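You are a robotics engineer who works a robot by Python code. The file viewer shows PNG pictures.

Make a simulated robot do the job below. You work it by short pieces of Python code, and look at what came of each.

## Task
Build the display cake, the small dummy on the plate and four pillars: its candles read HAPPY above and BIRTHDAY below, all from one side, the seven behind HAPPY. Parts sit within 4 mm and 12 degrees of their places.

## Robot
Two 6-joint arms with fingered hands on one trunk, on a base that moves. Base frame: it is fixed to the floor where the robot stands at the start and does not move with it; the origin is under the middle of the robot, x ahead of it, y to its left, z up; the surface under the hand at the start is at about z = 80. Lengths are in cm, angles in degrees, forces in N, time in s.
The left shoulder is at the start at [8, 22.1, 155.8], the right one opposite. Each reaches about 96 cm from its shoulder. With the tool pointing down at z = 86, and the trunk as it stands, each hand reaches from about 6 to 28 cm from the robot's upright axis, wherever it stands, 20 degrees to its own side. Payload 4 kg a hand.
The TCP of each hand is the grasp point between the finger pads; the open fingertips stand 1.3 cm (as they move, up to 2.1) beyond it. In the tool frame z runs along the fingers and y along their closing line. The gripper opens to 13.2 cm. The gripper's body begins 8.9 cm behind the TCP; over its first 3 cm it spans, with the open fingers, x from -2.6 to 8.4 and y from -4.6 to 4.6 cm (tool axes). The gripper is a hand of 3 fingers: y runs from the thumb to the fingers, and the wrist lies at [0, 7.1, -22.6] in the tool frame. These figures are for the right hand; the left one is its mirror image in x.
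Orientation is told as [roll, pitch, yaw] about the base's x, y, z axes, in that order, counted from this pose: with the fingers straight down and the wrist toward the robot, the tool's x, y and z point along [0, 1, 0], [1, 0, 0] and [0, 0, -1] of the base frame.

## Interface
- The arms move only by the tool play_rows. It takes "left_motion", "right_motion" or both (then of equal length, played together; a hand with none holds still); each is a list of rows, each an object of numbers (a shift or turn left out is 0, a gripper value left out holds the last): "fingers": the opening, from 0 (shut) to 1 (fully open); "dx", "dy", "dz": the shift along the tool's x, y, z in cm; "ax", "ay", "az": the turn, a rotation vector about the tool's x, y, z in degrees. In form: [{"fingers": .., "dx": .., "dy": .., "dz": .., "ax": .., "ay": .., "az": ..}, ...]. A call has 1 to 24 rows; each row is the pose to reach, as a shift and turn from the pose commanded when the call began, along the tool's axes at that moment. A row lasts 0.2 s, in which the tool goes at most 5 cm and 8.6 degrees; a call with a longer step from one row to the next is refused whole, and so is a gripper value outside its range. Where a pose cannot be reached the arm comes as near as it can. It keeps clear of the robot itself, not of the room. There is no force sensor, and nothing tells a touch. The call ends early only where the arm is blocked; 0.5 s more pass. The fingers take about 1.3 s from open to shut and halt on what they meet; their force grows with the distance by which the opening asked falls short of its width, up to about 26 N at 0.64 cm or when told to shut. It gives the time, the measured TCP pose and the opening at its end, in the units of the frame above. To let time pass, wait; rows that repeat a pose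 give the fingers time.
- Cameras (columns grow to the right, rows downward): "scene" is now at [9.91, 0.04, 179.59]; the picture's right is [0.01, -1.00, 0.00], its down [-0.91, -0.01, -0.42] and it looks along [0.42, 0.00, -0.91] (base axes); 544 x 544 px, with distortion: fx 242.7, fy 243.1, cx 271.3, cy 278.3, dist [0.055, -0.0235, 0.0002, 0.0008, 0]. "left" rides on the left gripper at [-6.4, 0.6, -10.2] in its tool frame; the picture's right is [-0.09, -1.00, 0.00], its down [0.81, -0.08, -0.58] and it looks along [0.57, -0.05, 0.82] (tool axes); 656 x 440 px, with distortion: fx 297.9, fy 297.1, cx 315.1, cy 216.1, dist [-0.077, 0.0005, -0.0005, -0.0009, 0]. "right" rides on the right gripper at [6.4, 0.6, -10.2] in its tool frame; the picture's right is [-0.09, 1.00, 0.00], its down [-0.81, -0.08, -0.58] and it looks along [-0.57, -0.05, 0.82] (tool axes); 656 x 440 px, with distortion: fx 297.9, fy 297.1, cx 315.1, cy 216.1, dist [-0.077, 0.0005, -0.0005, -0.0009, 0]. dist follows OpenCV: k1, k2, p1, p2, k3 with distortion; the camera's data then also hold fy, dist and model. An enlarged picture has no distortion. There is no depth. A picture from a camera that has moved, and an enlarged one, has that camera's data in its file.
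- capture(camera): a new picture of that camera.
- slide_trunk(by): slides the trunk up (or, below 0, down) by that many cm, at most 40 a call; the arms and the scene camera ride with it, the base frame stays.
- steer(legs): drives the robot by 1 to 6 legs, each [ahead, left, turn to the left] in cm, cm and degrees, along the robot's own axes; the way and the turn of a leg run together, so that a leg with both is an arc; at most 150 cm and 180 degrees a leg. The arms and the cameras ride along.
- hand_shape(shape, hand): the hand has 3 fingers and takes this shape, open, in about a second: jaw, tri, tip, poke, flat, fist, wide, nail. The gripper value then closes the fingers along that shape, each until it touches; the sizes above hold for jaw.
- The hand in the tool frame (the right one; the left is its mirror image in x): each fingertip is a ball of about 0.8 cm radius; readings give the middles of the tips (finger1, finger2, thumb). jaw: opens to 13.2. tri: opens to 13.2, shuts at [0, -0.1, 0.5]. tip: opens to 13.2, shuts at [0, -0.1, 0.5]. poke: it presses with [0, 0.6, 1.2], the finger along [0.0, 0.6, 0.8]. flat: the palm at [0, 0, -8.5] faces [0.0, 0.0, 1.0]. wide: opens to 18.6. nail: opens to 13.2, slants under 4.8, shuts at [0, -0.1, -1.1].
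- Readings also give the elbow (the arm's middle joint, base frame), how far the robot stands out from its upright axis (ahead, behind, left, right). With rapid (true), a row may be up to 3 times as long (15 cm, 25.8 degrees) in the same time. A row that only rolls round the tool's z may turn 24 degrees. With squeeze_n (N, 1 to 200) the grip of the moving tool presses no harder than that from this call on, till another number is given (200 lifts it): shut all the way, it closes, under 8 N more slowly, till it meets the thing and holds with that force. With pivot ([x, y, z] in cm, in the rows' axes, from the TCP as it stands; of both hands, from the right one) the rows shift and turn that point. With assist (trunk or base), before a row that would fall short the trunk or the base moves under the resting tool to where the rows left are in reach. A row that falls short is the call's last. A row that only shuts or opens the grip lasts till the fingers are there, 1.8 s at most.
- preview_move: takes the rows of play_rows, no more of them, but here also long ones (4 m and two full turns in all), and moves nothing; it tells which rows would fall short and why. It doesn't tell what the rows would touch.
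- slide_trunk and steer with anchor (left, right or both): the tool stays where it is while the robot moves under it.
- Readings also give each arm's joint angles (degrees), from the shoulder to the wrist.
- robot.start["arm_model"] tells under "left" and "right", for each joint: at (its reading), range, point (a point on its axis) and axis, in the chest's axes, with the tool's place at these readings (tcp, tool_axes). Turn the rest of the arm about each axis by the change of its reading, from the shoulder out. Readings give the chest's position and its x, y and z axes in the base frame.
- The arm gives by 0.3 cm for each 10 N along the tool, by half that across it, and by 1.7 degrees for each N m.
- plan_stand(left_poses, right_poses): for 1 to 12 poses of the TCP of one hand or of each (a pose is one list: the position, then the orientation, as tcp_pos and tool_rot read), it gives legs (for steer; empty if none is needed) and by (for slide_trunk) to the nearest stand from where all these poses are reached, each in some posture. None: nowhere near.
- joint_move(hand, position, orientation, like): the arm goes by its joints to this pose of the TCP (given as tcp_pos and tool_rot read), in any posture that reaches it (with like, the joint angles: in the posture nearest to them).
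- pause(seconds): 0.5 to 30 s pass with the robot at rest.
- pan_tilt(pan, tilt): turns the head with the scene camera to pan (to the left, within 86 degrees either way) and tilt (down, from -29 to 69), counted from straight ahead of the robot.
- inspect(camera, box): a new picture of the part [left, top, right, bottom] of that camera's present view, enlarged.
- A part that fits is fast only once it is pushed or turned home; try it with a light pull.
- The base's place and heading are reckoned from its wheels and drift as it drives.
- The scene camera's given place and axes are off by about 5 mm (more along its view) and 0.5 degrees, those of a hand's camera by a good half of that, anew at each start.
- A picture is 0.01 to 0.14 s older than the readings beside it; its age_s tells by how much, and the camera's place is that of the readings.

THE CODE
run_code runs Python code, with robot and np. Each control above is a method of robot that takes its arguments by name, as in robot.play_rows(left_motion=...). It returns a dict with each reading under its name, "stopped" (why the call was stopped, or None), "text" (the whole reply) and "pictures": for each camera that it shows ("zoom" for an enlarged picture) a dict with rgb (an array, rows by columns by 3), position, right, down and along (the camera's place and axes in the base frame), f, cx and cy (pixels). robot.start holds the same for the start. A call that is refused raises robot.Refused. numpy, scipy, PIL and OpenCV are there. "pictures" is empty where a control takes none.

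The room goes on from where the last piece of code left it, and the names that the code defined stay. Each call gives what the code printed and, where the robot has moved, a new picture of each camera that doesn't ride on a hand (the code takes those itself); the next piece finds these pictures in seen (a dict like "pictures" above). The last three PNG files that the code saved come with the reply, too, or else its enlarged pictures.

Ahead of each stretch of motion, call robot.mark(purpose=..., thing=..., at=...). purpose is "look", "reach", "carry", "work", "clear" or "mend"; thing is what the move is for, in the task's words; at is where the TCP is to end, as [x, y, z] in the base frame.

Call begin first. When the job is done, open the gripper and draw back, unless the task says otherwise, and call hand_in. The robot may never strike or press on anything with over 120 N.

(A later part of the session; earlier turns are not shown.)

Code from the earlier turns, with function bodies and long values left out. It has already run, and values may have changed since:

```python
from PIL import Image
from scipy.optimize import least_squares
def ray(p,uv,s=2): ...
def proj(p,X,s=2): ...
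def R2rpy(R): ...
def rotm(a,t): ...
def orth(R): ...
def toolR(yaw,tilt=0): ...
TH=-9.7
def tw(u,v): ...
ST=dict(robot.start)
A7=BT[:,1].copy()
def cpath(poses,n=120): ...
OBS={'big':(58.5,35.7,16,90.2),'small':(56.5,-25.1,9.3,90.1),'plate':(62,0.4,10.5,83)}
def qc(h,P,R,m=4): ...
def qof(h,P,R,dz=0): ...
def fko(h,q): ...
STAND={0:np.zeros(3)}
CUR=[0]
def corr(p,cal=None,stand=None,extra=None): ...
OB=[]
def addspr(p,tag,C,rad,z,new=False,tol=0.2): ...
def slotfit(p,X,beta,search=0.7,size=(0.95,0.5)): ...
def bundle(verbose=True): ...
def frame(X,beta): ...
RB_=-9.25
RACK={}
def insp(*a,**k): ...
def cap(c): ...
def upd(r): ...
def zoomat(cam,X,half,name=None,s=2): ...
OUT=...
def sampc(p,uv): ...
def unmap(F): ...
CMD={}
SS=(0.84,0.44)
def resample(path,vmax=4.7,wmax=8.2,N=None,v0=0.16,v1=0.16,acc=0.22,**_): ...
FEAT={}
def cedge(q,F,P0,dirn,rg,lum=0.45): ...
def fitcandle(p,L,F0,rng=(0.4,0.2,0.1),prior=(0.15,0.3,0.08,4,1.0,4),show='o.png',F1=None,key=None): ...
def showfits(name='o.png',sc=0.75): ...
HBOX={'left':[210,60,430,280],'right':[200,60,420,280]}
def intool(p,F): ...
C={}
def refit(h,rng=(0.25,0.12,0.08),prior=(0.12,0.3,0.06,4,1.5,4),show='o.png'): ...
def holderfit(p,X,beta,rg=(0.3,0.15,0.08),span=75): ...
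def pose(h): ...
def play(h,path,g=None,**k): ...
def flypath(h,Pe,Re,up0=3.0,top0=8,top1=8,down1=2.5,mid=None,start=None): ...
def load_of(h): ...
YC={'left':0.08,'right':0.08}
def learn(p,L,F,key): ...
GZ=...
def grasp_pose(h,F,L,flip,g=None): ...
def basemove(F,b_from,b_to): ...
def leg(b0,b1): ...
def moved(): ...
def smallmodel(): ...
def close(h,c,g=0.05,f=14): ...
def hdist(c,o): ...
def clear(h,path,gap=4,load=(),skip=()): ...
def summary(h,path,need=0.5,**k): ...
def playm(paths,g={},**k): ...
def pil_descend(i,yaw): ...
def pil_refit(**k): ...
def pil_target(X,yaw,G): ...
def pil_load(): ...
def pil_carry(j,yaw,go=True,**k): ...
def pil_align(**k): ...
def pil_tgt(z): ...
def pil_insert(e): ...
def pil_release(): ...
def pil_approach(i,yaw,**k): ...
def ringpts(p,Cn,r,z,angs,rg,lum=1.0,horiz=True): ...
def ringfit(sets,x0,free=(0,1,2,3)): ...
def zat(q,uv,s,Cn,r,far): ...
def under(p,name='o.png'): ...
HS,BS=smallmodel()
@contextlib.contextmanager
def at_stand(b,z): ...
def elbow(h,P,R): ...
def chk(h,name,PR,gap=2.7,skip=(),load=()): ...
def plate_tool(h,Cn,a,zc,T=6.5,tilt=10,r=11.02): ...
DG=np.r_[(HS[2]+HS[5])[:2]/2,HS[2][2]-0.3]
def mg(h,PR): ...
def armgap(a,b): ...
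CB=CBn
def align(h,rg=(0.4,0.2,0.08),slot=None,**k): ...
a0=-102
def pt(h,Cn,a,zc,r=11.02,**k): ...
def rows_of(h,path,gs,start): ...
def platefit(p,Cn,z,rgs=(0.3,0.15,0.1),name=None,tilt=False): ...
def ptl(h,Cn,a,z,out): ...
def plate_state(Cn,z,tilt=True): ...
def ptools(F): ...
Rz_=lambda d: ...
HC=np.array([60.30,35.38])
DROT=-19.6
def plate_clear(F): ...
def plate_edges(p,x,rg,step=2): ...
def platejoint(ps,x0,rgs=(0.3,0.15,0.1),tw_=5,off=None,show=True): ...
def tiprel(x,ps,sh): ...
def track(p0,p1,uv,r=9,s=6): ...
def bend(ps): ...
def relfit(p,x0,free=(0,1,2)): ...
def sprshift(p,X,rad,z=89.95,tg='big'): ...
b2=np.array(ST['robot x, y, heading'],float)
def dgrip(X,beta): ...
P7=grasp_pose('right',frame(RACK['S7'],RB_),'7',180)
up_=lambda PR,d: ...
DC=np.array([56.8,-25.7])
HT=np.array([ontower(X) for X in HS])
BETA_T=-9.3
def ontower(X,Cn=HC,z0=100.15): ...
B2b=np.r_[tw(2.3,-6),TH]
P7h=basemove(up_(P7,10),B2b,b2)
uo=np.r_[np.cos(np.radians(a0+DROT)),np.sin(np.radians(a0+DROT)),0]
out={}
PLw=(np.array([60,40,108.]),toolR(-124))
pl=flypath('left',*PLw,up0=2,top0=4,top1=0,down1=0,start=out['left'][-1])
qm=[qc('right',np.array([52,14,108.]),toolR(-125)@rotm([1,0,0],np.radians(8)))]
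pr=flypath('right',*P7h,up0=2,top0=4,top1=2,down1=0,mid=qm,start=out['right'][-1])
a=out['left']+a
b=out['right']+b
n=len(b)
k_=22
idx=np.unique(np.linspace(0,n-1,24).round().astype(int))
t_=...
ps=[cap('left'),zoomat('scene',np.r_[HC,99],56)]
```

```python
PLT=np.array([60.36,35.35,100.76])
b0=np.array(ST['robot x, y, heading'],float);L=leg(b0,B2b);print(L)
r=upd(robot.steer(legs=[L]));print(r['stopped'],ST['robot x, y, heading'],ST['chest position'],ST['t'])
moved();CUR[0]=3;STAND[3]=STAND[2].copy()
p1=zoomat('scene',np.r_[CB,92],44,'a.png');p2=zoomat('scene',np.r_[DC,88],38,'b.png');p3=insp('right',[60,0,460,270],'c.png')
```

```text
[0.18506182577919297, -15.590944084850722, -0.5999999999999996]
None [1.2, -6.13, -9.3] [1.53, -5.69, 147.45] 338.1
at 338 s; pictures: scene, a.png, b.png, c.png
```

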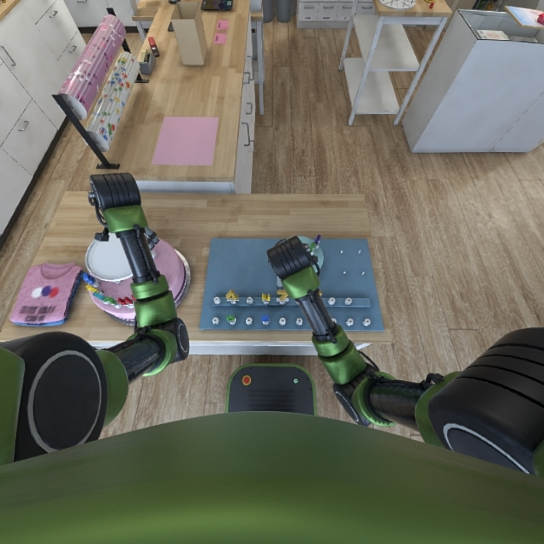

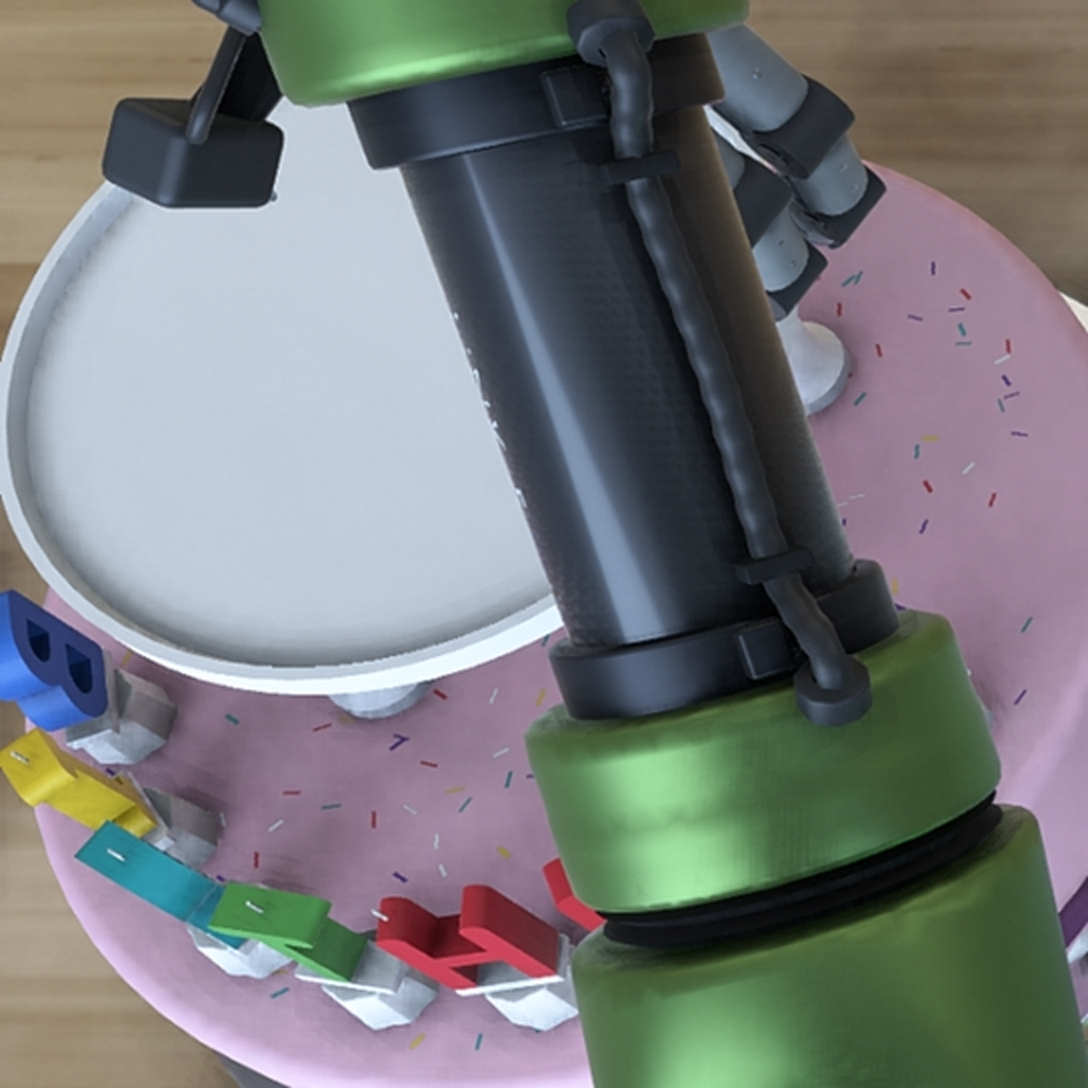

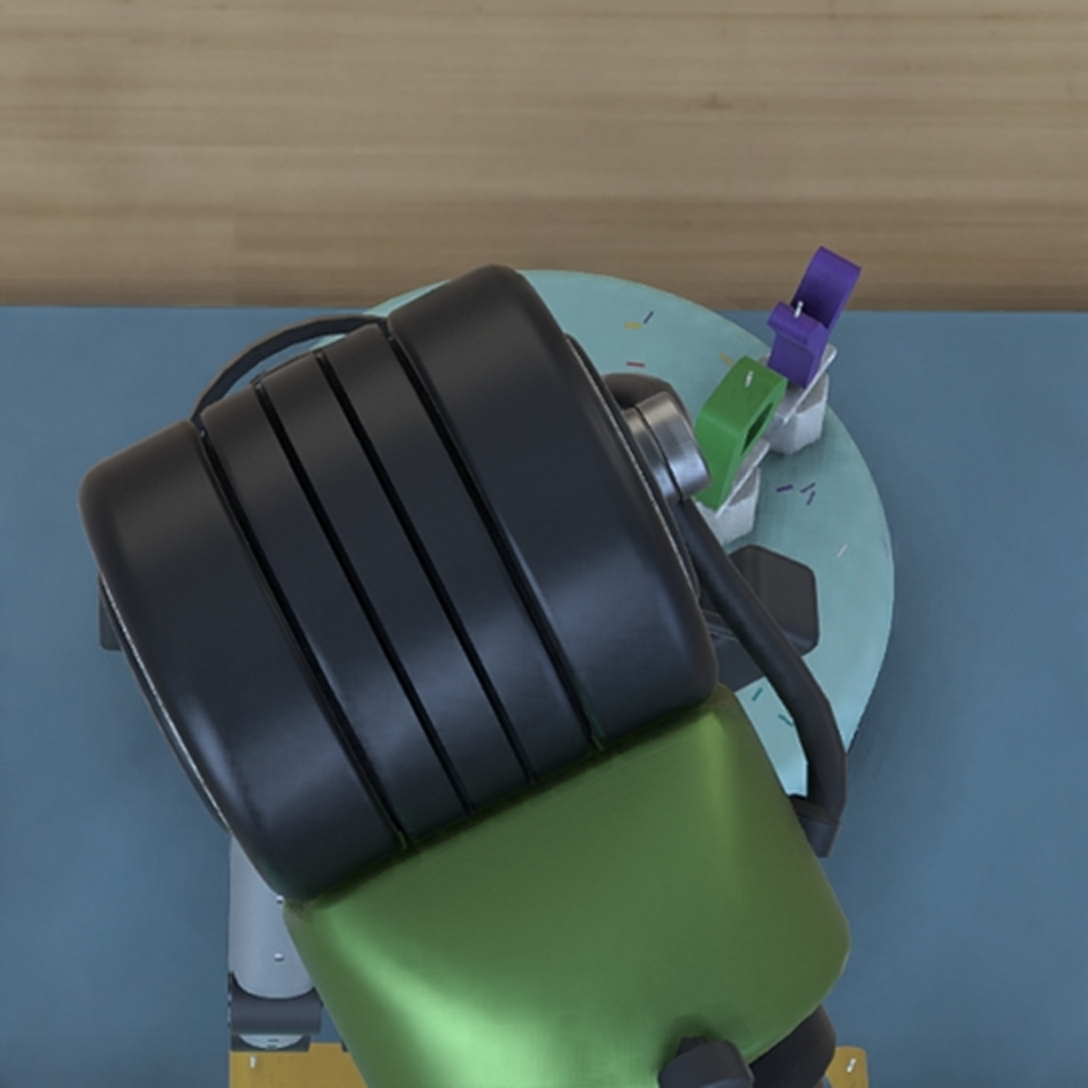

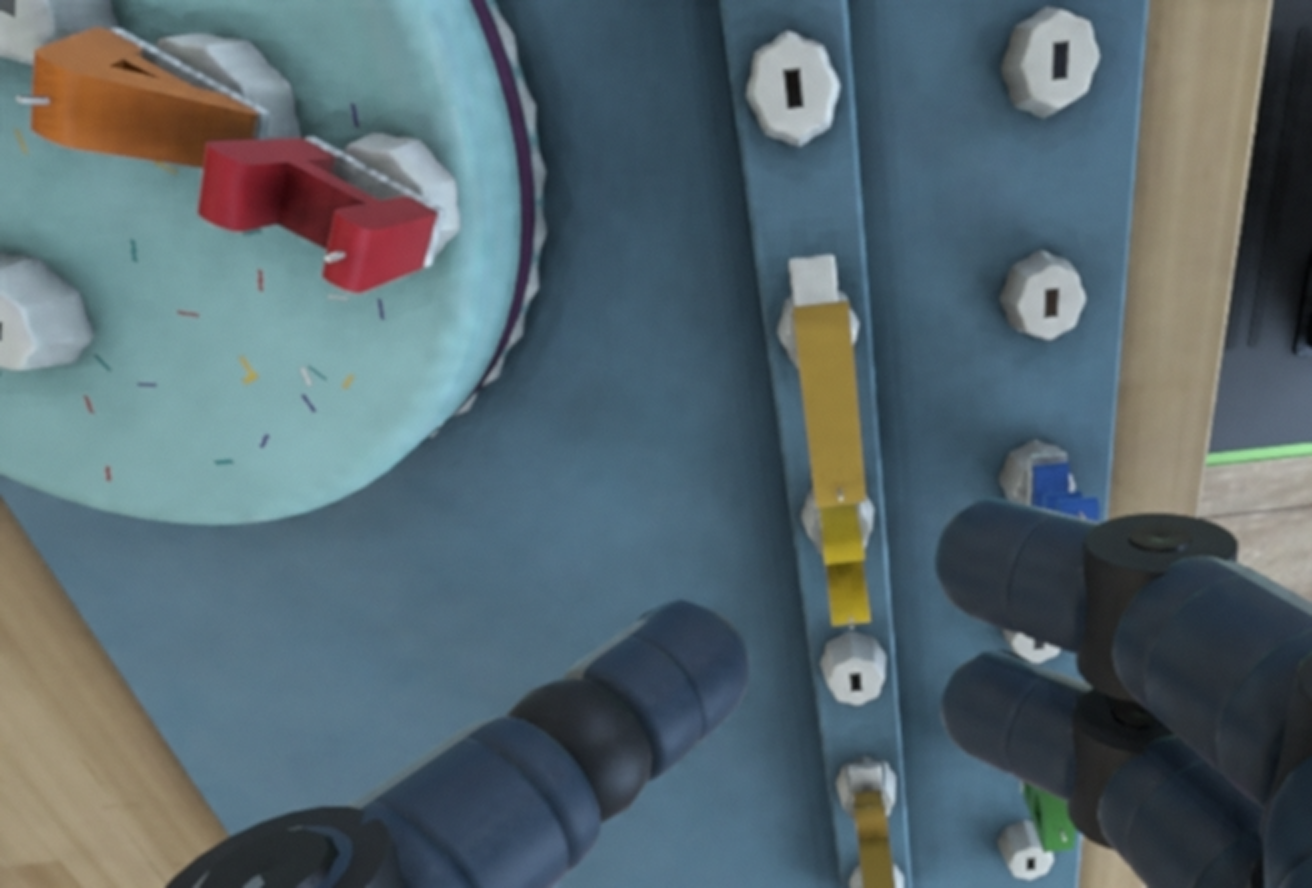

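```python
addspr(p1,'big',CB,14.5,89.95);addspr(p2,'small',DC,8.5,88.01);addspr(p3,'small',DC,8.5,88.01)
bundle()
print(ST['chest axes'],ST['robot x, y, heading'],ST['chest position'])
for n_ in('S7','A2','B'):
    pz=zoomat('right',RACK[n_],45);print(n_,holderfit(pz,RACK[n_],RB_,rg=(0.5,0.25,0.1)))
print(OUT['7'],HBOX)
```

```text
big 55 found 38 matched, shift [ 0.01 -0.07]
small 4 found 1 matched, shift [-0.04 -0.59]
small 14 found 11 matched, shift [-0.13 -0.05]
scene [ 0.31 -0.71  0.85 -0.58 -0.15 -0.21] +- [0.09 0.14 0.21 0.07 0.06 0.04]
left [ 0.06  0.11 -0.29  0.21  0.02  0.04] +- [0.02 0.13 0.18 0.06 0.05 0.05]
right [0.2  0.26 0.34 0.22 0.01 0.07] +- [0.06 0.14 0.19 0.16 0.14 0.1 ]
tops [89.95 88.01] stands {1: array([0.11, 0.06, 0.12]), 2: array([ 0.08, -0.  , -0.13]), 3: array([ 0.16,  0.04, -0.1 ])}
('scene', 1):130/0.1/1.0 ('scene', 0):64/0.2/0.8 ('left', 0):33/0.5/7.9 ('left', 0):66/0.2/15.9 ('right', 0):16/0.7/1.2 ('scene', 0):18/0.1/0.2 ('right', 0):17/0.7/1.1 ('left', 1):5/0.3/0.4 ('left', 1):6/0.4/0.6 ('scene', 0):10/0.3/0.9 ('right', 0):5/0.2/0.4 ('right', 0):4/0.4/0.6 ('scene', 0):1/1.2/1.2 ('scene', 1):4/0.5/1.2 ('left', 2):1/0.2/0.2 ('left', 4):1/0.3/0.3 ('scene', 4):1/0.1/0.1 ('left', 5):80/0.1/0.4 ('scene', 5):21/0.1/0.3 ('left', 6):50/0.2/0.4 ('left', 6):1/0.2/0.2 ('left', 12):4/0.3/0.4 ('left', 12):1/0.3/0.3 ('scene', 29):21/0.1/0.3 ('scene', 29):84/0.1/0.5 ('left', 29):1/0.3/0.3 ('scene', 0):1/0.3/0.3 ('right', 122):2/0.2/0.4 ('scene', 129):39/0.1/0.4 ('scene', 129):15/0.1/0.2 ('left', 129):51/0.1/0.5 ('scene', 158):38/0.1/0.4 ('scene', 158):1/0.7/0.7 ('right', 158):11/0.2/0.4
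[[0.9865, -0.1638, -0.002], [0.1638, 0.9865, -0.0014], [0.0022, 0.001, 1.0]] [1.2, -6.13, -9.3] [1.53, -5.69, 147.45]
S7 (array([ 0.  , -0.02,  0.  ]), 19, 34)
A2 (array([-0.01, -0.01,  0.  ]), 34, 34)
B (array([-0.03,  0.  ,  0.  ]), 24, 35)
[(np.float64(-1.011940687933206), np.float64(0.6671740939043362)), (np.float64(-0.994797626043517), np.float64(0.3400649867409908)), (np.float64(-0.7886586885579643), np.float64(0.08550459898892526)), (np.float64(-0.4722619431912397), np.float64(0.0007263465800758651)), (np.float64(-0.1664601927435861), np.float64(0.1181126404278055)), (np.float64(0.01194068793320624), np.float64(0.39282590609566403)), (np.float64(2.2059676157796693), np.float64(7.289195562402495)), (np.float64(2.228379013724806), np.float64(7.4921954654697505)), (np.float64(2.1751753242712066), np.float64(7.68937710465478)), (np.float64(2.053692717343834), np.float64(7.853551425476582)), (np.float64(1.8806822313856908), np.float64(7.962080698724391)), (np.float64(1.68), np.float64(8.0)), (np.float64(-1.68), np.float64(8.0)), (np.float64(-1.9549999999999998), np.float64(7.9263139720814415)), (np.float64(-2.156313972081441), np.float64(7.7250000000000005)), (np.float64(-2.23), np.float64(7.45)), (np.float64(-2.156313972081441), np.float64(7.175)), (np.float64(-1.955), np.float64(6.973686027918559)), (np.float64(-1.68), np.float64(6.9)), (0.93, 6.9)] {'left': [210, 60, 430, 280], 'right': [200, 60, 420, 280]}
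at 338 s; pictures: 817_zoom.png, 819_zoom.png, 821_zoom.png
```

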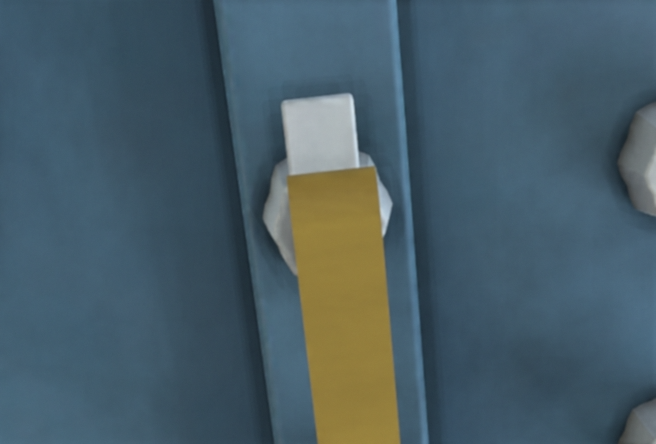

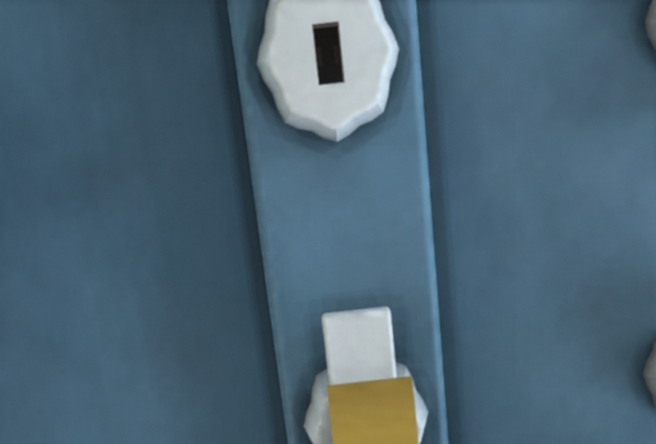

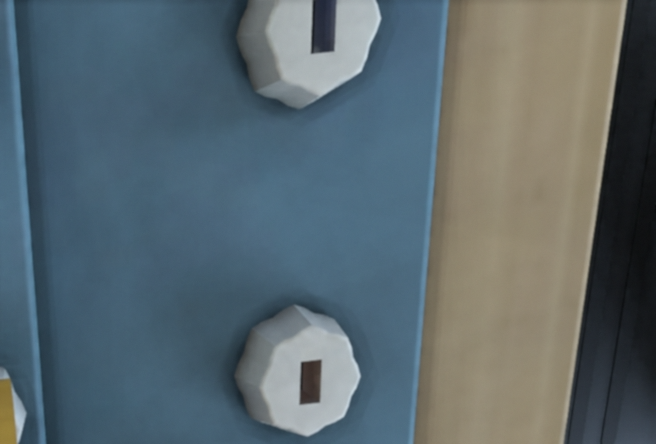

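```python
h='right';Pg,Rg=unmap(grasp_pose(h,frame(RACK['S7']+[-0.01,-0.01,0],RB_),'7',180));P,R=CMD[h];print(P,Pg,pose(h)[0]-P);Pg[:2]-=(pose(h)[0]-P)[:2]
pa=resample(cpath([(P,R),(np.r_[Pg[:2],P[2]-3],Rg),(Pg+[0,0,4],Rg),(Pg,Rg)]),v1=0.06,acc=0.12);summary(h,pa,gap=2.7,skip=('S7',))
robot.mark(purpose='reach',thing='the seven',at=Pg.round(1).tolist());play(h,pa,0.2)
pz=zoomat(h,RACK['A2'],45);dA=holderfit(pz,RACK['A2'],RB_);print('A2',dA,slotfit(pz,RACK['A2'],RB_,0.4,SS)[0]-RACK['A2'])
p=insp(h,HBOX[h],'a.png');print(holderfit(p,RACK['S7'],RB_))
F=fitcandle(p,'7',frame(RACK['S7']+dA[0],RB_),rng=(0.15,0.08),prior=(0.01,0.1,0.01,2,0.05,2),show=None);learn(p,'7',F,'S7')
fitcandle(p,'7',F,rng=(0.08,),key='S7',prior=(.01,.01,.01,.1,.1,.1))
G0=intool(p,F);C[h]=dict(n='S7',L='7',G0=G0,G=G0,F=F,flip=180);c=G0[0]+G0[1]@[GZ['7'][0],0,0.3+GZ['7'][1]];print('grip point in tool',c,'(aim',[0,YC[h],.45],')');showfits()
```

```text
[ 41.48 -16.14 102.57] [ 41.09 -16.46  92.53] [-0.02  0.1  -0.06]
right 7 rows; clearance [9.0, 8.1, 7.1, 6.2, 5.1, 4.5, 4.1] min (4.1, 'N', 1) joint margin 19.0
right at [ 41.03 -16.59  92.47] [ -0.   -3.4 170.8] gap 2.57 read-cmd [-0.15 -0.04 -0.1   0.07  0.21  0.11] t 340.0 chest z 147.23
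A2 (array([-0.03, -0.03,  0.  ]), 33, 35) [-0.04 -0.02  0.  ]
(array([-0.02, -0.03,  0.  ]), 19, 34)
fit 7: delta [ 0.01  0.01  0.01  0.25 -0.   -0.2 ] inliers 197 / 230 tang shift [0.01 0.02 0.01]
  end [-2.16  8.03] outward 0.05  end [0.01 0.69] outward -0.37
fit 7: delta [ 0.   -0.    0.01  0.   -0.07 -0.  ] inliers 205 / 242 tang shift [ 0.   -0.    0.01]
grip point in tool [-0.11  0.07  0.39] (aim [0, 0.08, 0.45] )
at 340 s; pictures: scene, a.png, o.png
```

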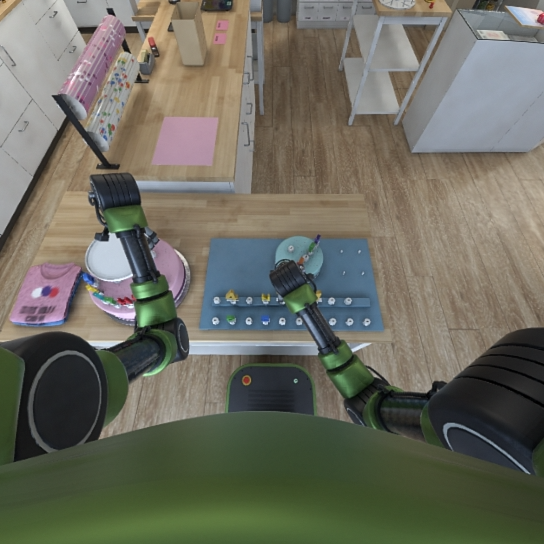

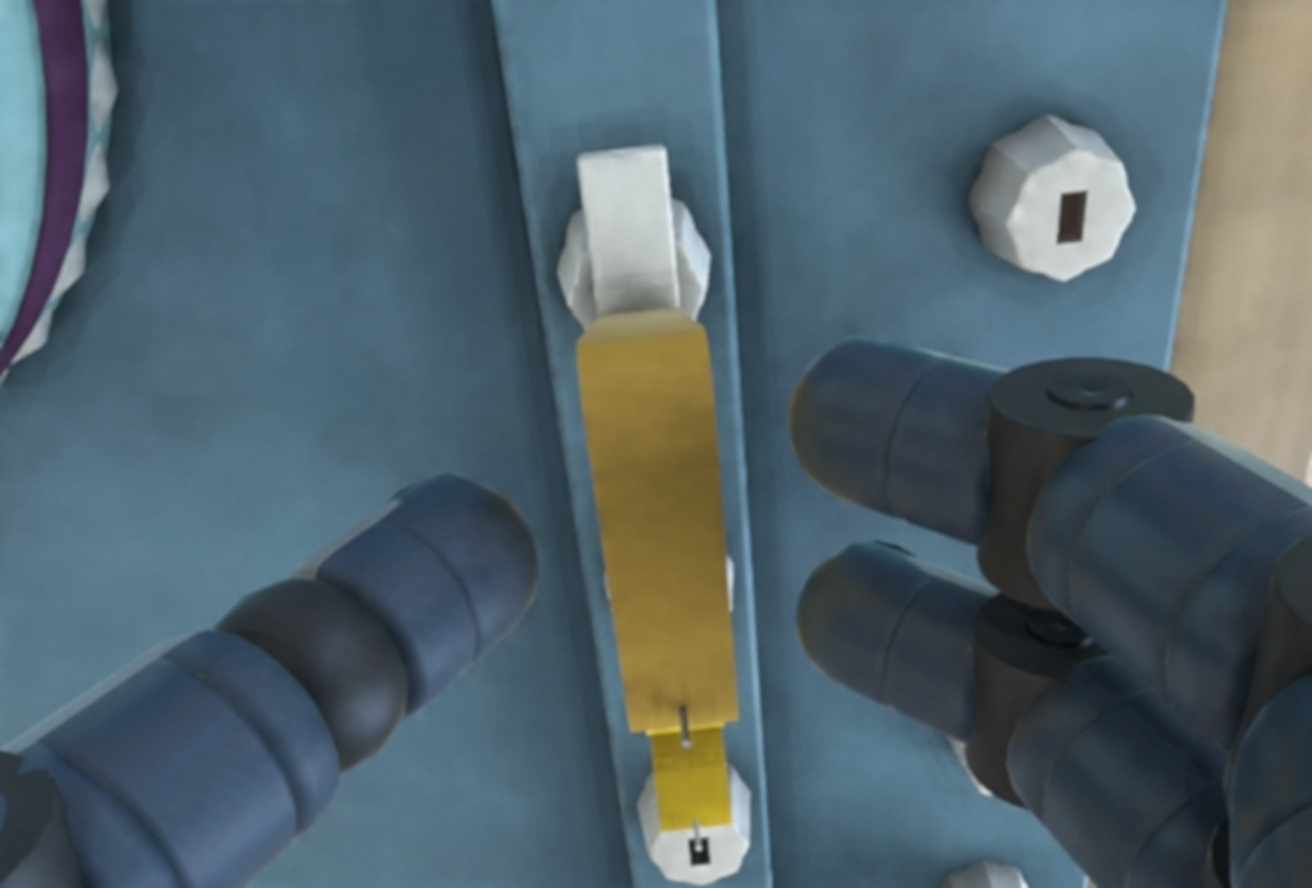

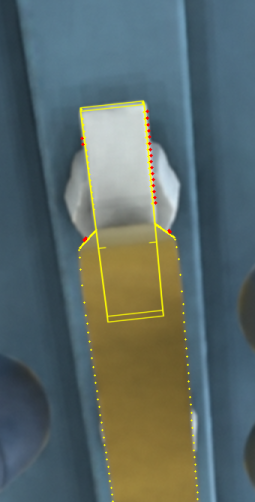

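```python
q=corr(p);dn=np.array([1,0,-0.23]);dn/=np.linalg.norm(dn);P0=np.array([2.24,0,0.0])
E=[cedge(q,F,P0+[0,y,0],dn,0.2,1.0) for y in(-.45,-.35,-.25,.25,.35,.45)];print([round(e[3],3) for e in E if e])
E=[cedge(q,F,P0+[0,y,0],dn,0.2,0.1) for y in(-.45,-.35,-.25,.25,.35,.45)];tt=np.median([e[3] for e in E if e]);print([round(e[3],3) for e in E if e])
FEAT['S7'][1]=(P0+tt*dn,dn)
ok=close('right',c,g=0.05,f=14);print(ok);showfits()
```

```text
[np.float64(0.003), np.float64(0.008), np.float64(0.008), np.float64(0.005), np.float64(0.007), np.float64(0.003)]
[np.float64(0.012), np.float64(0.015), np.float64(0.016), np.float64(0.011), np.float64(0.016), np.float64(0.012)]
right gap 1.04 [[1.17, 1.19, 0.53], [-1.15, 1.29, 0.55], [0.06, -1.12, 0.31]]
fit 7: delta [-0.01 -0.03  0.16  0.81 -0.01  1.35] inliers 204 / 240 tang shift [-0.01  0.02  0.16]
True
at 341 s; pictures: scene, o.png
```

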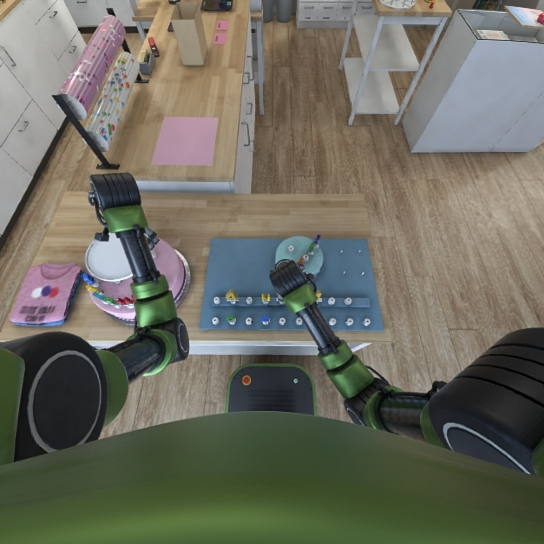

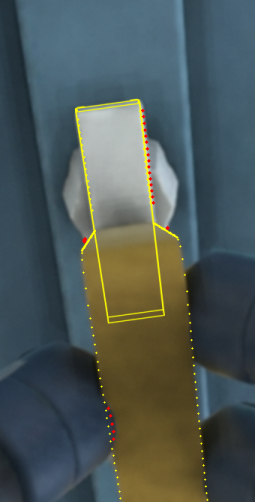

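```python
b3=np.array([*ST['chest position'][:2],np.degrees(np.arctan2(ST['chest axes'][0][1],ST['chest axes'][0][0]))]);print(b3)
HSn,BSn=smallmodel();print(HSn-HS,BSn)
def rel(b,x,y,z): return np.r_[b[:2],0]+Rz_(b[2])@np.array([x,y,z],float)
B3=np.r_[tw(2.3,40),TH]
PRw=(rel(b3,24,-56,106),toolR(b3[2]+75)@rotm([1,0,0],np.radians(-3.3)));print(qof('right',*PRw).round(0),mg('right',PRw),elbow('right',*PRw))
with at_stand(B3,147.4): armgap([grasp_pose('left',frame(RACK['P1'],RB_),'P',180)],[basemove(PRw,b3,B3)])
FD=frame(HSn[2],BSn);DGP=(FD[0]+FD[1]@[0,3.55,0],toolR(BSn+180));DGP[0][2]=89.45;print(DGP[0])
PLh=unmap(up_(DGP,7.5))
pr=flypath('right',*PRw,up0=5,top0=14,top1=2,down1=0);pl=flypath('left',*PLh,up0=0,top0=1,top1=11,down1=3)
b=resample(pr,v0=0.08);a=resample(pl,v1=0.1);print(len(a),len(b))
n=24;a=[CMD['left']]*(n-len(a))+a;b=resample(pr,v0=0.08,N=max(len(b),18));b=b+[b[-1]]*(n-len(b))
summary('left',a,gap=10.2);summary('right',b,gap=1,load=load_of('right'),skip=('S7',));armgap(a,b)
print(np.array([np.r_[P,R2rpy(R),P2,R2rpy(R2)] for (P,R),(P2,R2) in zip(a,b)]).round(0))
```

```text
[ 1.59 -5.72 -9.43]
small row step 3.594 beta 45.64 z [89.68 89.68 89.69 89.69 89.7  89.69] seven rel [ 0.   6.8 -0. ]
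[[-0.02 -0.    0.07]
 [-0.01 -0.    0.07]
 [-0.01 -0.01  0.07]
 [-0.01 -0.01  0.07]
 [-0.   -0.01  0.07]
 [-0.01 -0.    0.07]] 45.64290794685397
[ -57.    2.  128.   26. -103.  145.] 11 [ 10. -27.]
between the arms [1]
[ 57.35 -25.25  89.45]
16 19
left 24 rows; clearance [5.9, 5.9, 5.9, 5.9, 5.9, 5.9, 5.9, 5.9, 6.1, 6.1, 6.5, 8.9, 12.6, 16.8, 18.8, 19.2, 17.5, 14.4, 11.5, 8.9, 6.8, 4.5, 2.7, 2.0] min (2.0, 'sh1', 1) joint margin 9.0
right 24 rows; clearance [2.4, 2.4, 2.7, 5.7, 4.5, 4.3, 5.3, 6.7, 9.6, 13.0, 16.7, 17.4, 17.4, 17.2, 17.1, 17.6, 18.4, 19.2, 19.3, 19.3, 19.3, 19.3, 19.3, 19.3] min (2.4, 'N', 13) joint margin 10.0
between the arms [20, 20, 21, 22, 26, 30, 32, 33, 34, 34, 35, 35, 34, 34, 33, 32, 31, 29, 28, 26, 24, 24, 24, 24]
[[  58.   24.  108.   -0.   -0. -124.   41.  -17.   93.    0.   -3.  171.]
 [  58.   24.  108.   -0.   -0. -124.   41.  -17.   95.    0.   -3.  171.]
 [  58.   24.  108.   -0.   -0. -124.   41.  -17.   98.    0.   -3.  171.]
 [  58.   24.  108.   -0.   -0. -124.   42.  -18.  101.    0.   -3.  168.]
 [  58.   24.  108.   -0.   -0. -124.   43.  -22.  104.    0.   -3.  162.]
 [  58.   24.  108.   -0.   -0. -124.   44.  -26.  105.    0.   -3.  154.]
 [  58.   24.  108.   -0.   -0. -124.   44.  -30.  106.    0.   -3.  147.]
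 [  58.   24.  108.   -0.   -0. -124.   43.  -35.  107.    0.   -3.  139.]
 [  59.   23.  108.    0.   -0. -125.   42.  -39.  107.    0.   -3.  131.]
 [  60.   21.  108.    0.   -1. -125.   40.  -44.  108.    0.   -3.  123.]
 [  61.   18.  108.    0.   -1. -126.   38.  -48.  108.    0.   -3.  115.]
 [  63.   14.  108.    0.   -2. -127.   36.  -51.  108.    0.   -3.  107.]
 [  64.   10.  108.    0.   -2. -128.   33.  -55.  108.    0.   -3.  100.]
 [  64.    5.  108.    0.   -2. -129.   29.  -58.  108.    0.   -3.   92.]
 [  65.    1.  108.    0.   -2. -129.   26.  -61.  108.    0.   -3.   84.]
 [  65.   -4.  107.    0.   -2. -130.   22.  -63.  107.    0.   -3.   77.]
 [  64.   -9.  107.    0.   -2. -131.   19.  -64.  107.    0.   -3.   71.]
 [  63.  -13.  107.    0.   -2. -132.   17.  -65.  106.    0.   -3.   67.]
 [  62.  -17.  106.    0.   -1. -133.   16.  -65.  106.    0.   -3.   66.]
 [  60.  -22.  105.    0.   -1. -134.   16.  -65.  106.    0.   -3.   66.]
 [  58.  -24.  103.    0.   -0. -134.   16.  -65.  106.    0.   -3.   66.]
 [  57.  -25.  100.    0.    0. -134.   16.  -65.  106.    0.   -3.   66.]
 [  57.  -25.   98.    0.    0. -134.   16.  -65.  106.    0.   -3.   66.]
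 [  57.  -25.   97.    0.    0. -134.   16.  -65.  106.    0.   -3.   66.]]
at 341 s; pictures: none, as the robot has not moved
```

```python
B3=np.r_[tw(2.3,39),TH]
with at_stand(B3,147.4):
    G1=grasp_pose('left',frame(RACK['P1'],RB_),'P',180);print(qof('left',*G1).round(0),mg('left',G1),elbow('left',*G1))
    for x_,y_,z_,yw in((14,-62,106,60),(10,-66,104,55),(6,-66,104,50),(0,-62,104,40),(10,-72,104,55),(16,-72,104,62),(-5,-58,104,30)):
        PR=(rel(B3,x_,y_,z_),toolR(TH+yw)@rotm([1,0,0],np.radians(-3.3)));print((x_,y_,z_,yw),qof('right',*PR).round(0),mg('right',PR),elbow('right',*PR),end=' ');armgap([G1,up_(G1,8),up_(G1,15)],[PR]*3)
print({k:v['range'] for k,v in list(robot.start['arm_model']['right'].items())[:0]}); print(str(robot.start['arm_model']['right'])[:900])
```

```text
[ -70.   39.   38.  -38.  -76. -104.] 18 [17. -3.]
(14, -62, 106, 60) [ -75.    5.  124.   25. -101.  146.] 13 [  9. -29.] between the arms [4, 5, 7]
(10, -66, 104, 55) [-81.   8. 116.  24. -97. 145.] 18 [  9. -31.] between the arms [5, 7, 9]
(6, -66, 104, 50) [-87.   8. 116.  24. -96. 145.] 18 [  8. -31.] between the arms [6, 7, 10]
(0, -62, 104, 40) [-95.   4. 122.  25. -98. 144.] 16 [  7. -28.] between the arms [6, 8, 10]
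(10, -72, 104, 55) [-82.  17. 105.  23. -93. 145.] 21 [  9. -36.] between the arms [6, 6, 9]
(16, -72, 104, 62) [-76.  18. 104.  23. -93. 145.] 22 [ 11. -37.] between the arms [4, 5, 8]
(-5, -58, 104, 30) [-103.    0.  126.   26. -100.  143.] 15 [  7. -26.] between the arms [6, 8, 9]
{}
{'at': [0.0, 38.7, 0.0, 37.44, -0.01, -116.0, 0.0], 'range': [[-107.0, 107.0], [-66.0, 124.0], [0.0, 0.0], [2.0, 147.0], [-164.0, 164.0], [-115.0, 115.0], [-172.0, 172.0]], 'point': [[7.37, -22.09, 10.4], [7.41, -22.09, 0.04], [14.48, -22.09, -8.71], [33.92, -22.09, -26.75], [43.66, -22.09, -33.02], [66.26, -22.09, -38.51], [61.8, -22.09, -43.9]], 'axis': [[0.0038, 0.0, -1.0], [0.0, -1.0, 0.0], [0.0, 0.0, 0.0], [0.0, -1.0, 0.0], [0.9718, 0.0, -0.2359], [0.0, -1.0, 0.0001], [-0.638, -0.0001, -0.7701]], 'slides': [False, False, False, False, False, False, False], 'tcp': [59.33, -22.09, -61.11], 'tool_axes': [[0.0, 1.0, -0.0001], [1.0, 0.0, 0.0063], [0.0063, -0.0001, -1.0]]}
at 341 s; pictures: none, as the robot has not moved
```

```python
PRw=(rel(b3,8,-66,105),toolR(b3[2]+52)@rotm([1,0,0],np.radians(-3.3)))
pr=flypath('right',*PRw,up0=5,top0=13,top1=2,down1=0);b=resample(pr,v0=0.08);a=resample(pl,v1=0.1);print(len(a),len(b))
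n=max(len(b),22);a=[CMD['left']]*(n-len(a))+a;b=b+[b[-1]]*(n-len(b))
summary('left',a,gap=10.2);summary('right',b,gap=1,load=load_of('right'),skip=('S7',));armgap(a,b)
robot.mark(purpose='reach',thing='small dummy',at=unmap(DGP)[0].round(1).tolist())
playm({'left':a,'right':b},{'left':[0.371]*(n-14)+[0.77]*14});OBS.pop('S7',None)
print(ST['left_fingertips'])
refit('right');showfits()
pD=cap('left');Image.fromarray(pD['rgb']).resize((1312,880)).save('a.png');p2=zoomat('scene',np.r_[DC,88],38,'b.png')
```

```text
16 24
left 24 rows; clearance [5.9, 5.9, 5.9, 5.9, 5.9, 5.9, 5.9, 5.9, 6.1, 6.1, 6.5, 8.9, 12.6, 16.8, 18.8, 19.2, 17.5, 14.4, 11.5, 8.9, 6.8, 4.5, 2.7, 2.0] min (2.0, 'sh1', 1) joint margin 9.0
right 24 rows; clearance [2.4, 2.4, 2.6, 5.7, 4.0, 3.8, 5.5, 7.1, 10.2, 13.5, 16.0, 16.2, 16.3, 16.4, 16.4, 16.5, 17.3, 19.0, 21.4, 24.2, 27.1, 29.6, 31.1, 31.3] min (2.4, 'N', 13) joint margin 14.0
between the arms [20, 20, 21, 23, 26, 30, 32, 33, 34, 35, 35, 35, 35, 34, 34, 33, 33, 32, 31, 30, 29, 29, 29, 29]
left at [ 57.21 -25.3   97.04] [  -0.1   -0.  -134.1] gap 10.3 read-cmd [-0.03 -0.04  0.16  0.06  0.09  0.27] t 347.1 chest z 147.36
right at [ -1.35 -72.19 104.95] [ 0.  -3.4 42.5] gap 1.04 read-cmd [-0.02 -0.1  -0.09  0.14 -0.02 -0.05] t 347.1 chest z 147.36
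[[-1.19, 5.93, 0.61], [1.24, 5.89, 0.56], [0.04, -6.0, 0.53]]
fit 7: delta [-0.08  0.04  0.08  1.31 -0.07  1.1 ] inliers 177 / 224 tang shift [-0.07  0.12  0.09]
at 347 s; pictures: scene, o.png, a.png, b.png
```

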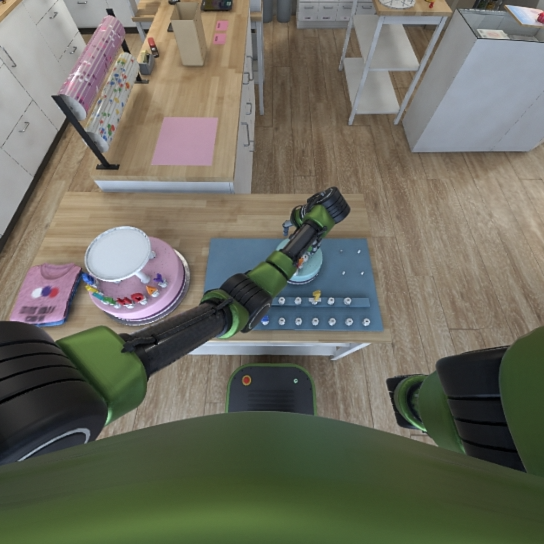

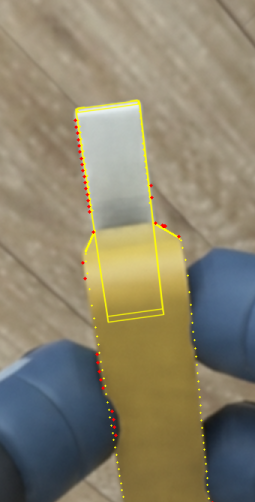

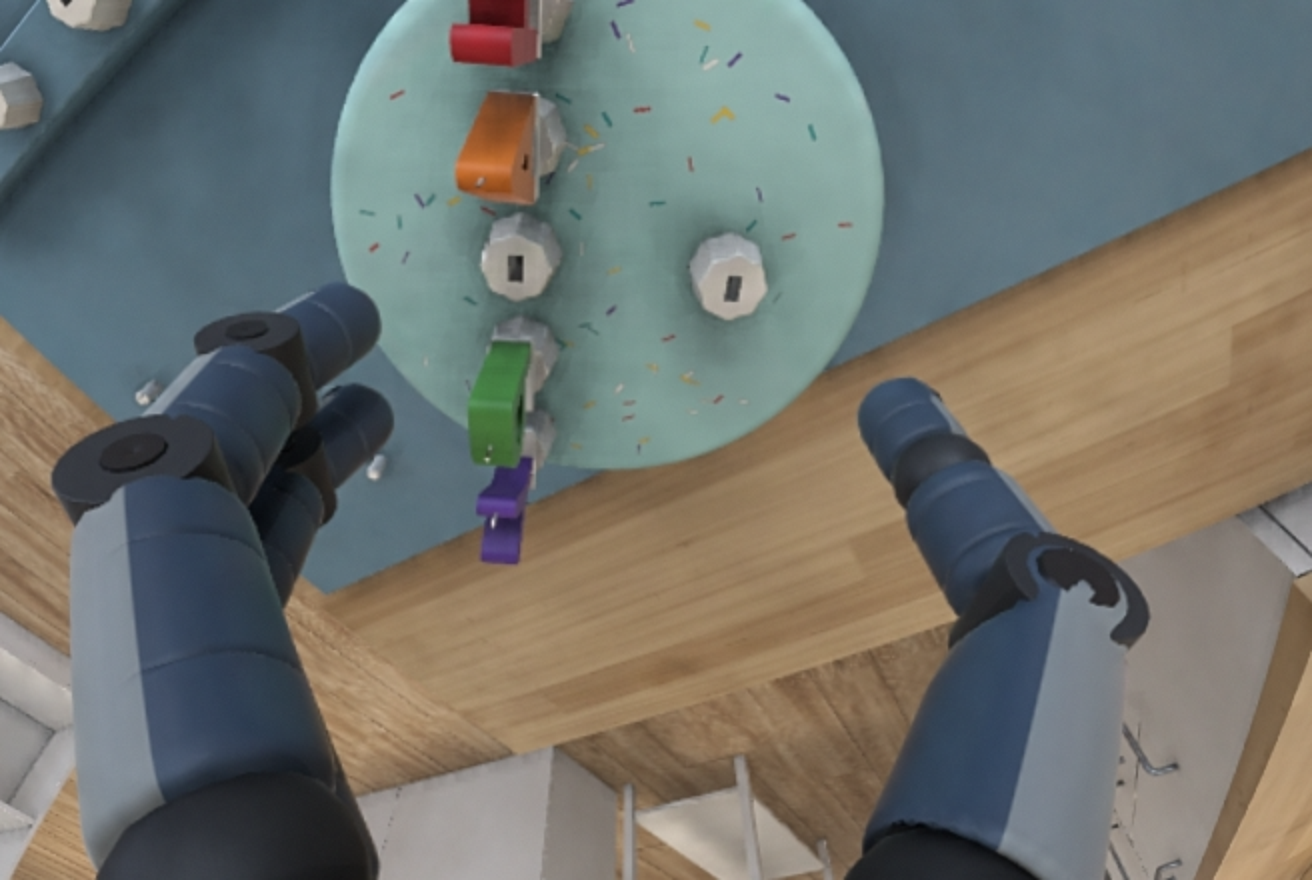

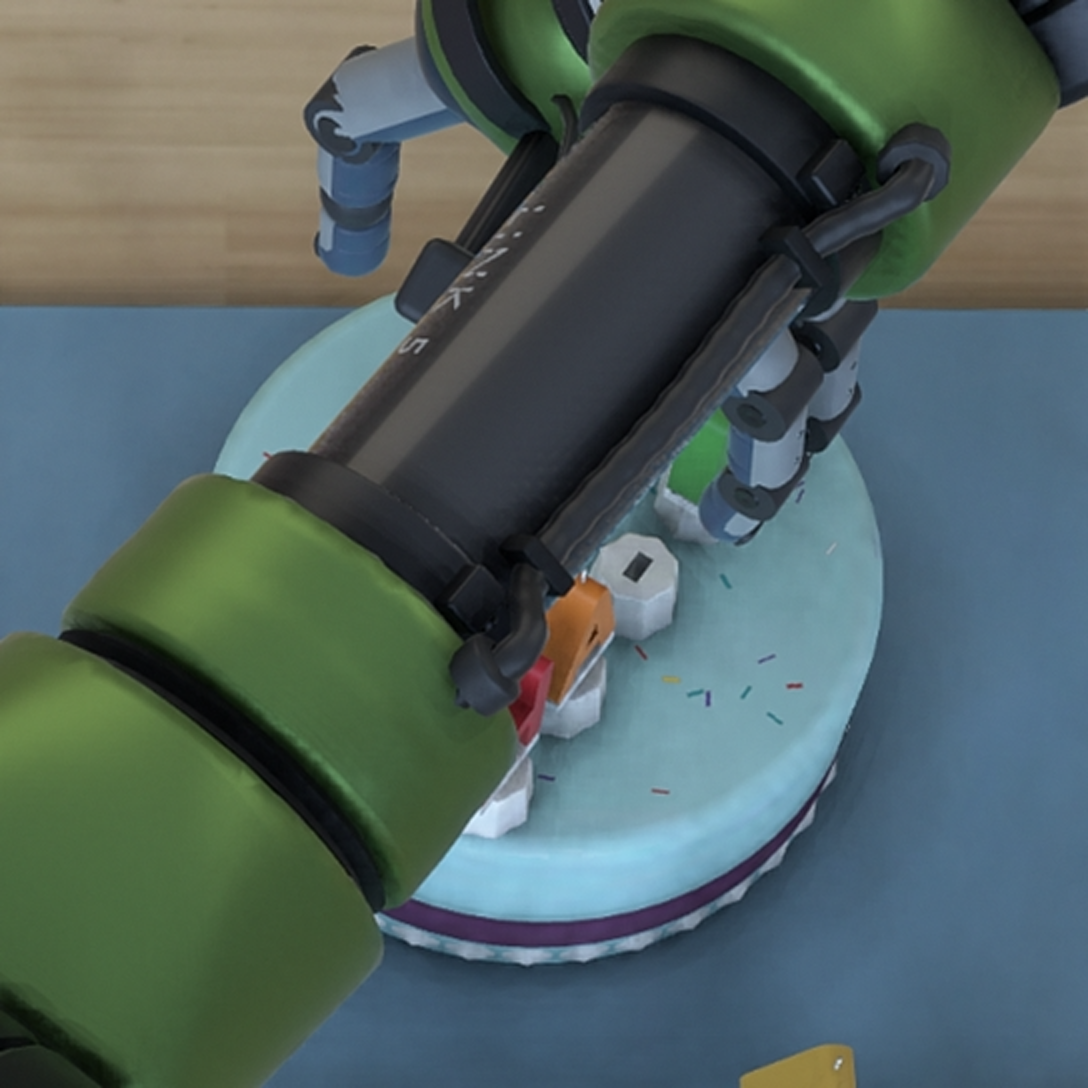

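```python
zD=insp('left',[150,0,490,250],'a.png')
dS=sprshift(zD,DC,8.4,z=88.01,tg='small')
SL={}
for i in(2,5):
    pz=zoomat('left',HSn[i],35);Xs,uv,sz=slotfit(pz,HSn[i],BSn,0.4,SS);SL[i]=Xs;print(i,Xs-HSn[i],sz,holderfit(pz,HSn[i],BSn))
def silfit(ps,x0,zt,rho=0.8,offs=None):
    x=np.array(x0,float)
    for rg in(0.5,0.2):
        E=[]
        for p,o_ in zip(ps,offs):
            q=corr(p);H,W=p['rgb'].shape[:2];cam=q['position']-o_
            for a_ in np.radians(np.arange(0,360,2)):
                u=np.array([np.cos(a_),np.sin(a_),0]);Cc=np.r_[x[:2],zt-rho]+(x[2]-rho)*u;v=Cc-cam;t=v@u
                if t<-0.0: continue
                nn=np.array([-v[2],t]);nn/=np.linalg.norm(nn);nv=nn[0]*u+[0,0,nn[1]];P0=Cc+rho*nv+o_;uv=proj(q,P0,1)
                if not(8<uv[0]<W-8 and 8<uv[1]<H-8): continue
                cin,cout=sampc(q,proj(q,np.array([P0-0.45*nv,P0+0.45*nv]),1)).astype(float);teal=lambda c:c[1]>c[0]+18 and c[1]>c[2]-22 and c[1]>125
                if not teal(cin) or teal(cout): continue
                e=cedge(q,(np.zeros(3),np.eye(3)),P0,nv,rg,1.0)
                if e: E.append((cam,ray(q,e[1],1)[1],u))
        O=np.array([e[0] for e in E]);D=np.array([e[1] for e in E]);U=np.array([e[2] for e in E])
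        def f(y):
            Cc=np.r_[y[:2],zt-rho]+(y[2]-rho)*U;N=np.cross(D,np.cross(U,[0,0,1]));N/=np.linalg.norm(N,axis=1,keepdims=True);N*=np.sign((N*U).sum(1))[:,None];return (((O-Cc)*N).sum(1)-rho)/0.02
        s=least_squares(f,x,loss='cauchy');x=s.x
    return x,int((abs(s.fun)<2).sum()),len(E),s.fun.std().round(2)
pS2=[o[0] for o in OB if o[0]['view']==('scene',129) and o[1].startswith('small')][0]
for rho in(0.4,0.7,1.0):
    print(rho,silfit([zD],[*DC,9.1],88.01,rho,[dS]),silfit([pS2],[*DC,9.1],88.01,rho,[np.zeros(3)]),silfit([zD,pS2,p3],[*DC,9.1],88.01,rho,[dS,np.zeros(3),np.zeros(3)]))
pT=zoomat('scene',np.r_[HC,96],52,'b.png');dT=sprshift(pT,CB,15);print(platefit(pT,PLT,100.76,tilt=True));x,sh=platejoint([pT],np.r_[PLT,0,0],show=False,tw_=0.05,off={'scene':dT})
```

```text
left sprinkles 16 / 45 [ 0.08 -0.03] [0.   0.01]
2 [ 0.08 -0.01  0.  ] (np.float64(0.85), np.float64(0.46)) (array([0.06, 0.01, 0.  ]), 33, 34)
5 [ 0.08 -0.03  0.  ] (np.float64(0.86), np.float64(0.46)) (array([ 0.03, -0.01,  0.  ]), 34, 34)
0.4 (array([ 56.76, -25.74,   9.22]), 124, 127, np.float64(0.99)) (array([ 56.7 , -25.7 ,   9.31]), 88, 90, np.float64(1.01)) (array([ 56.77, -25.74,   9.23]), 210, 250, np.float64(1.59))
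0.7 (array([ 56.8 , -25.78,   9.32]), 124, 127, np.float64(0.93)) (array([ 56.8 , -25.78,   9.34]), 88, 90, np.float64(0.95)) (array([ 56.8 , -25.78,   9.33]), 245, 249, np.float64(0.88))
1.0 (array([ 56.84, -25.82,   9.43]), 124, 127, np.float64(0.91)) (array([ 56.9 , -25.85,   9.38]), 90, 90, np.float64(0.47)) (array([ 56.84, -25.81,   9.43]), 229, 249, np.float64(1.21))
scene sprinkles 49 / 69 [0.06 0.02] [0.01 0.01]
(array([ 60.44,  35.41, 100.72,  -0.  ,   0.03]), 147, 149)
plate [ 60.4   35.41 100.7   -0.03   0.  ] ['scene 291/297'] cam shifts [-0. -0. -0.]
at 347 s; pictures: a.png, b.png
```

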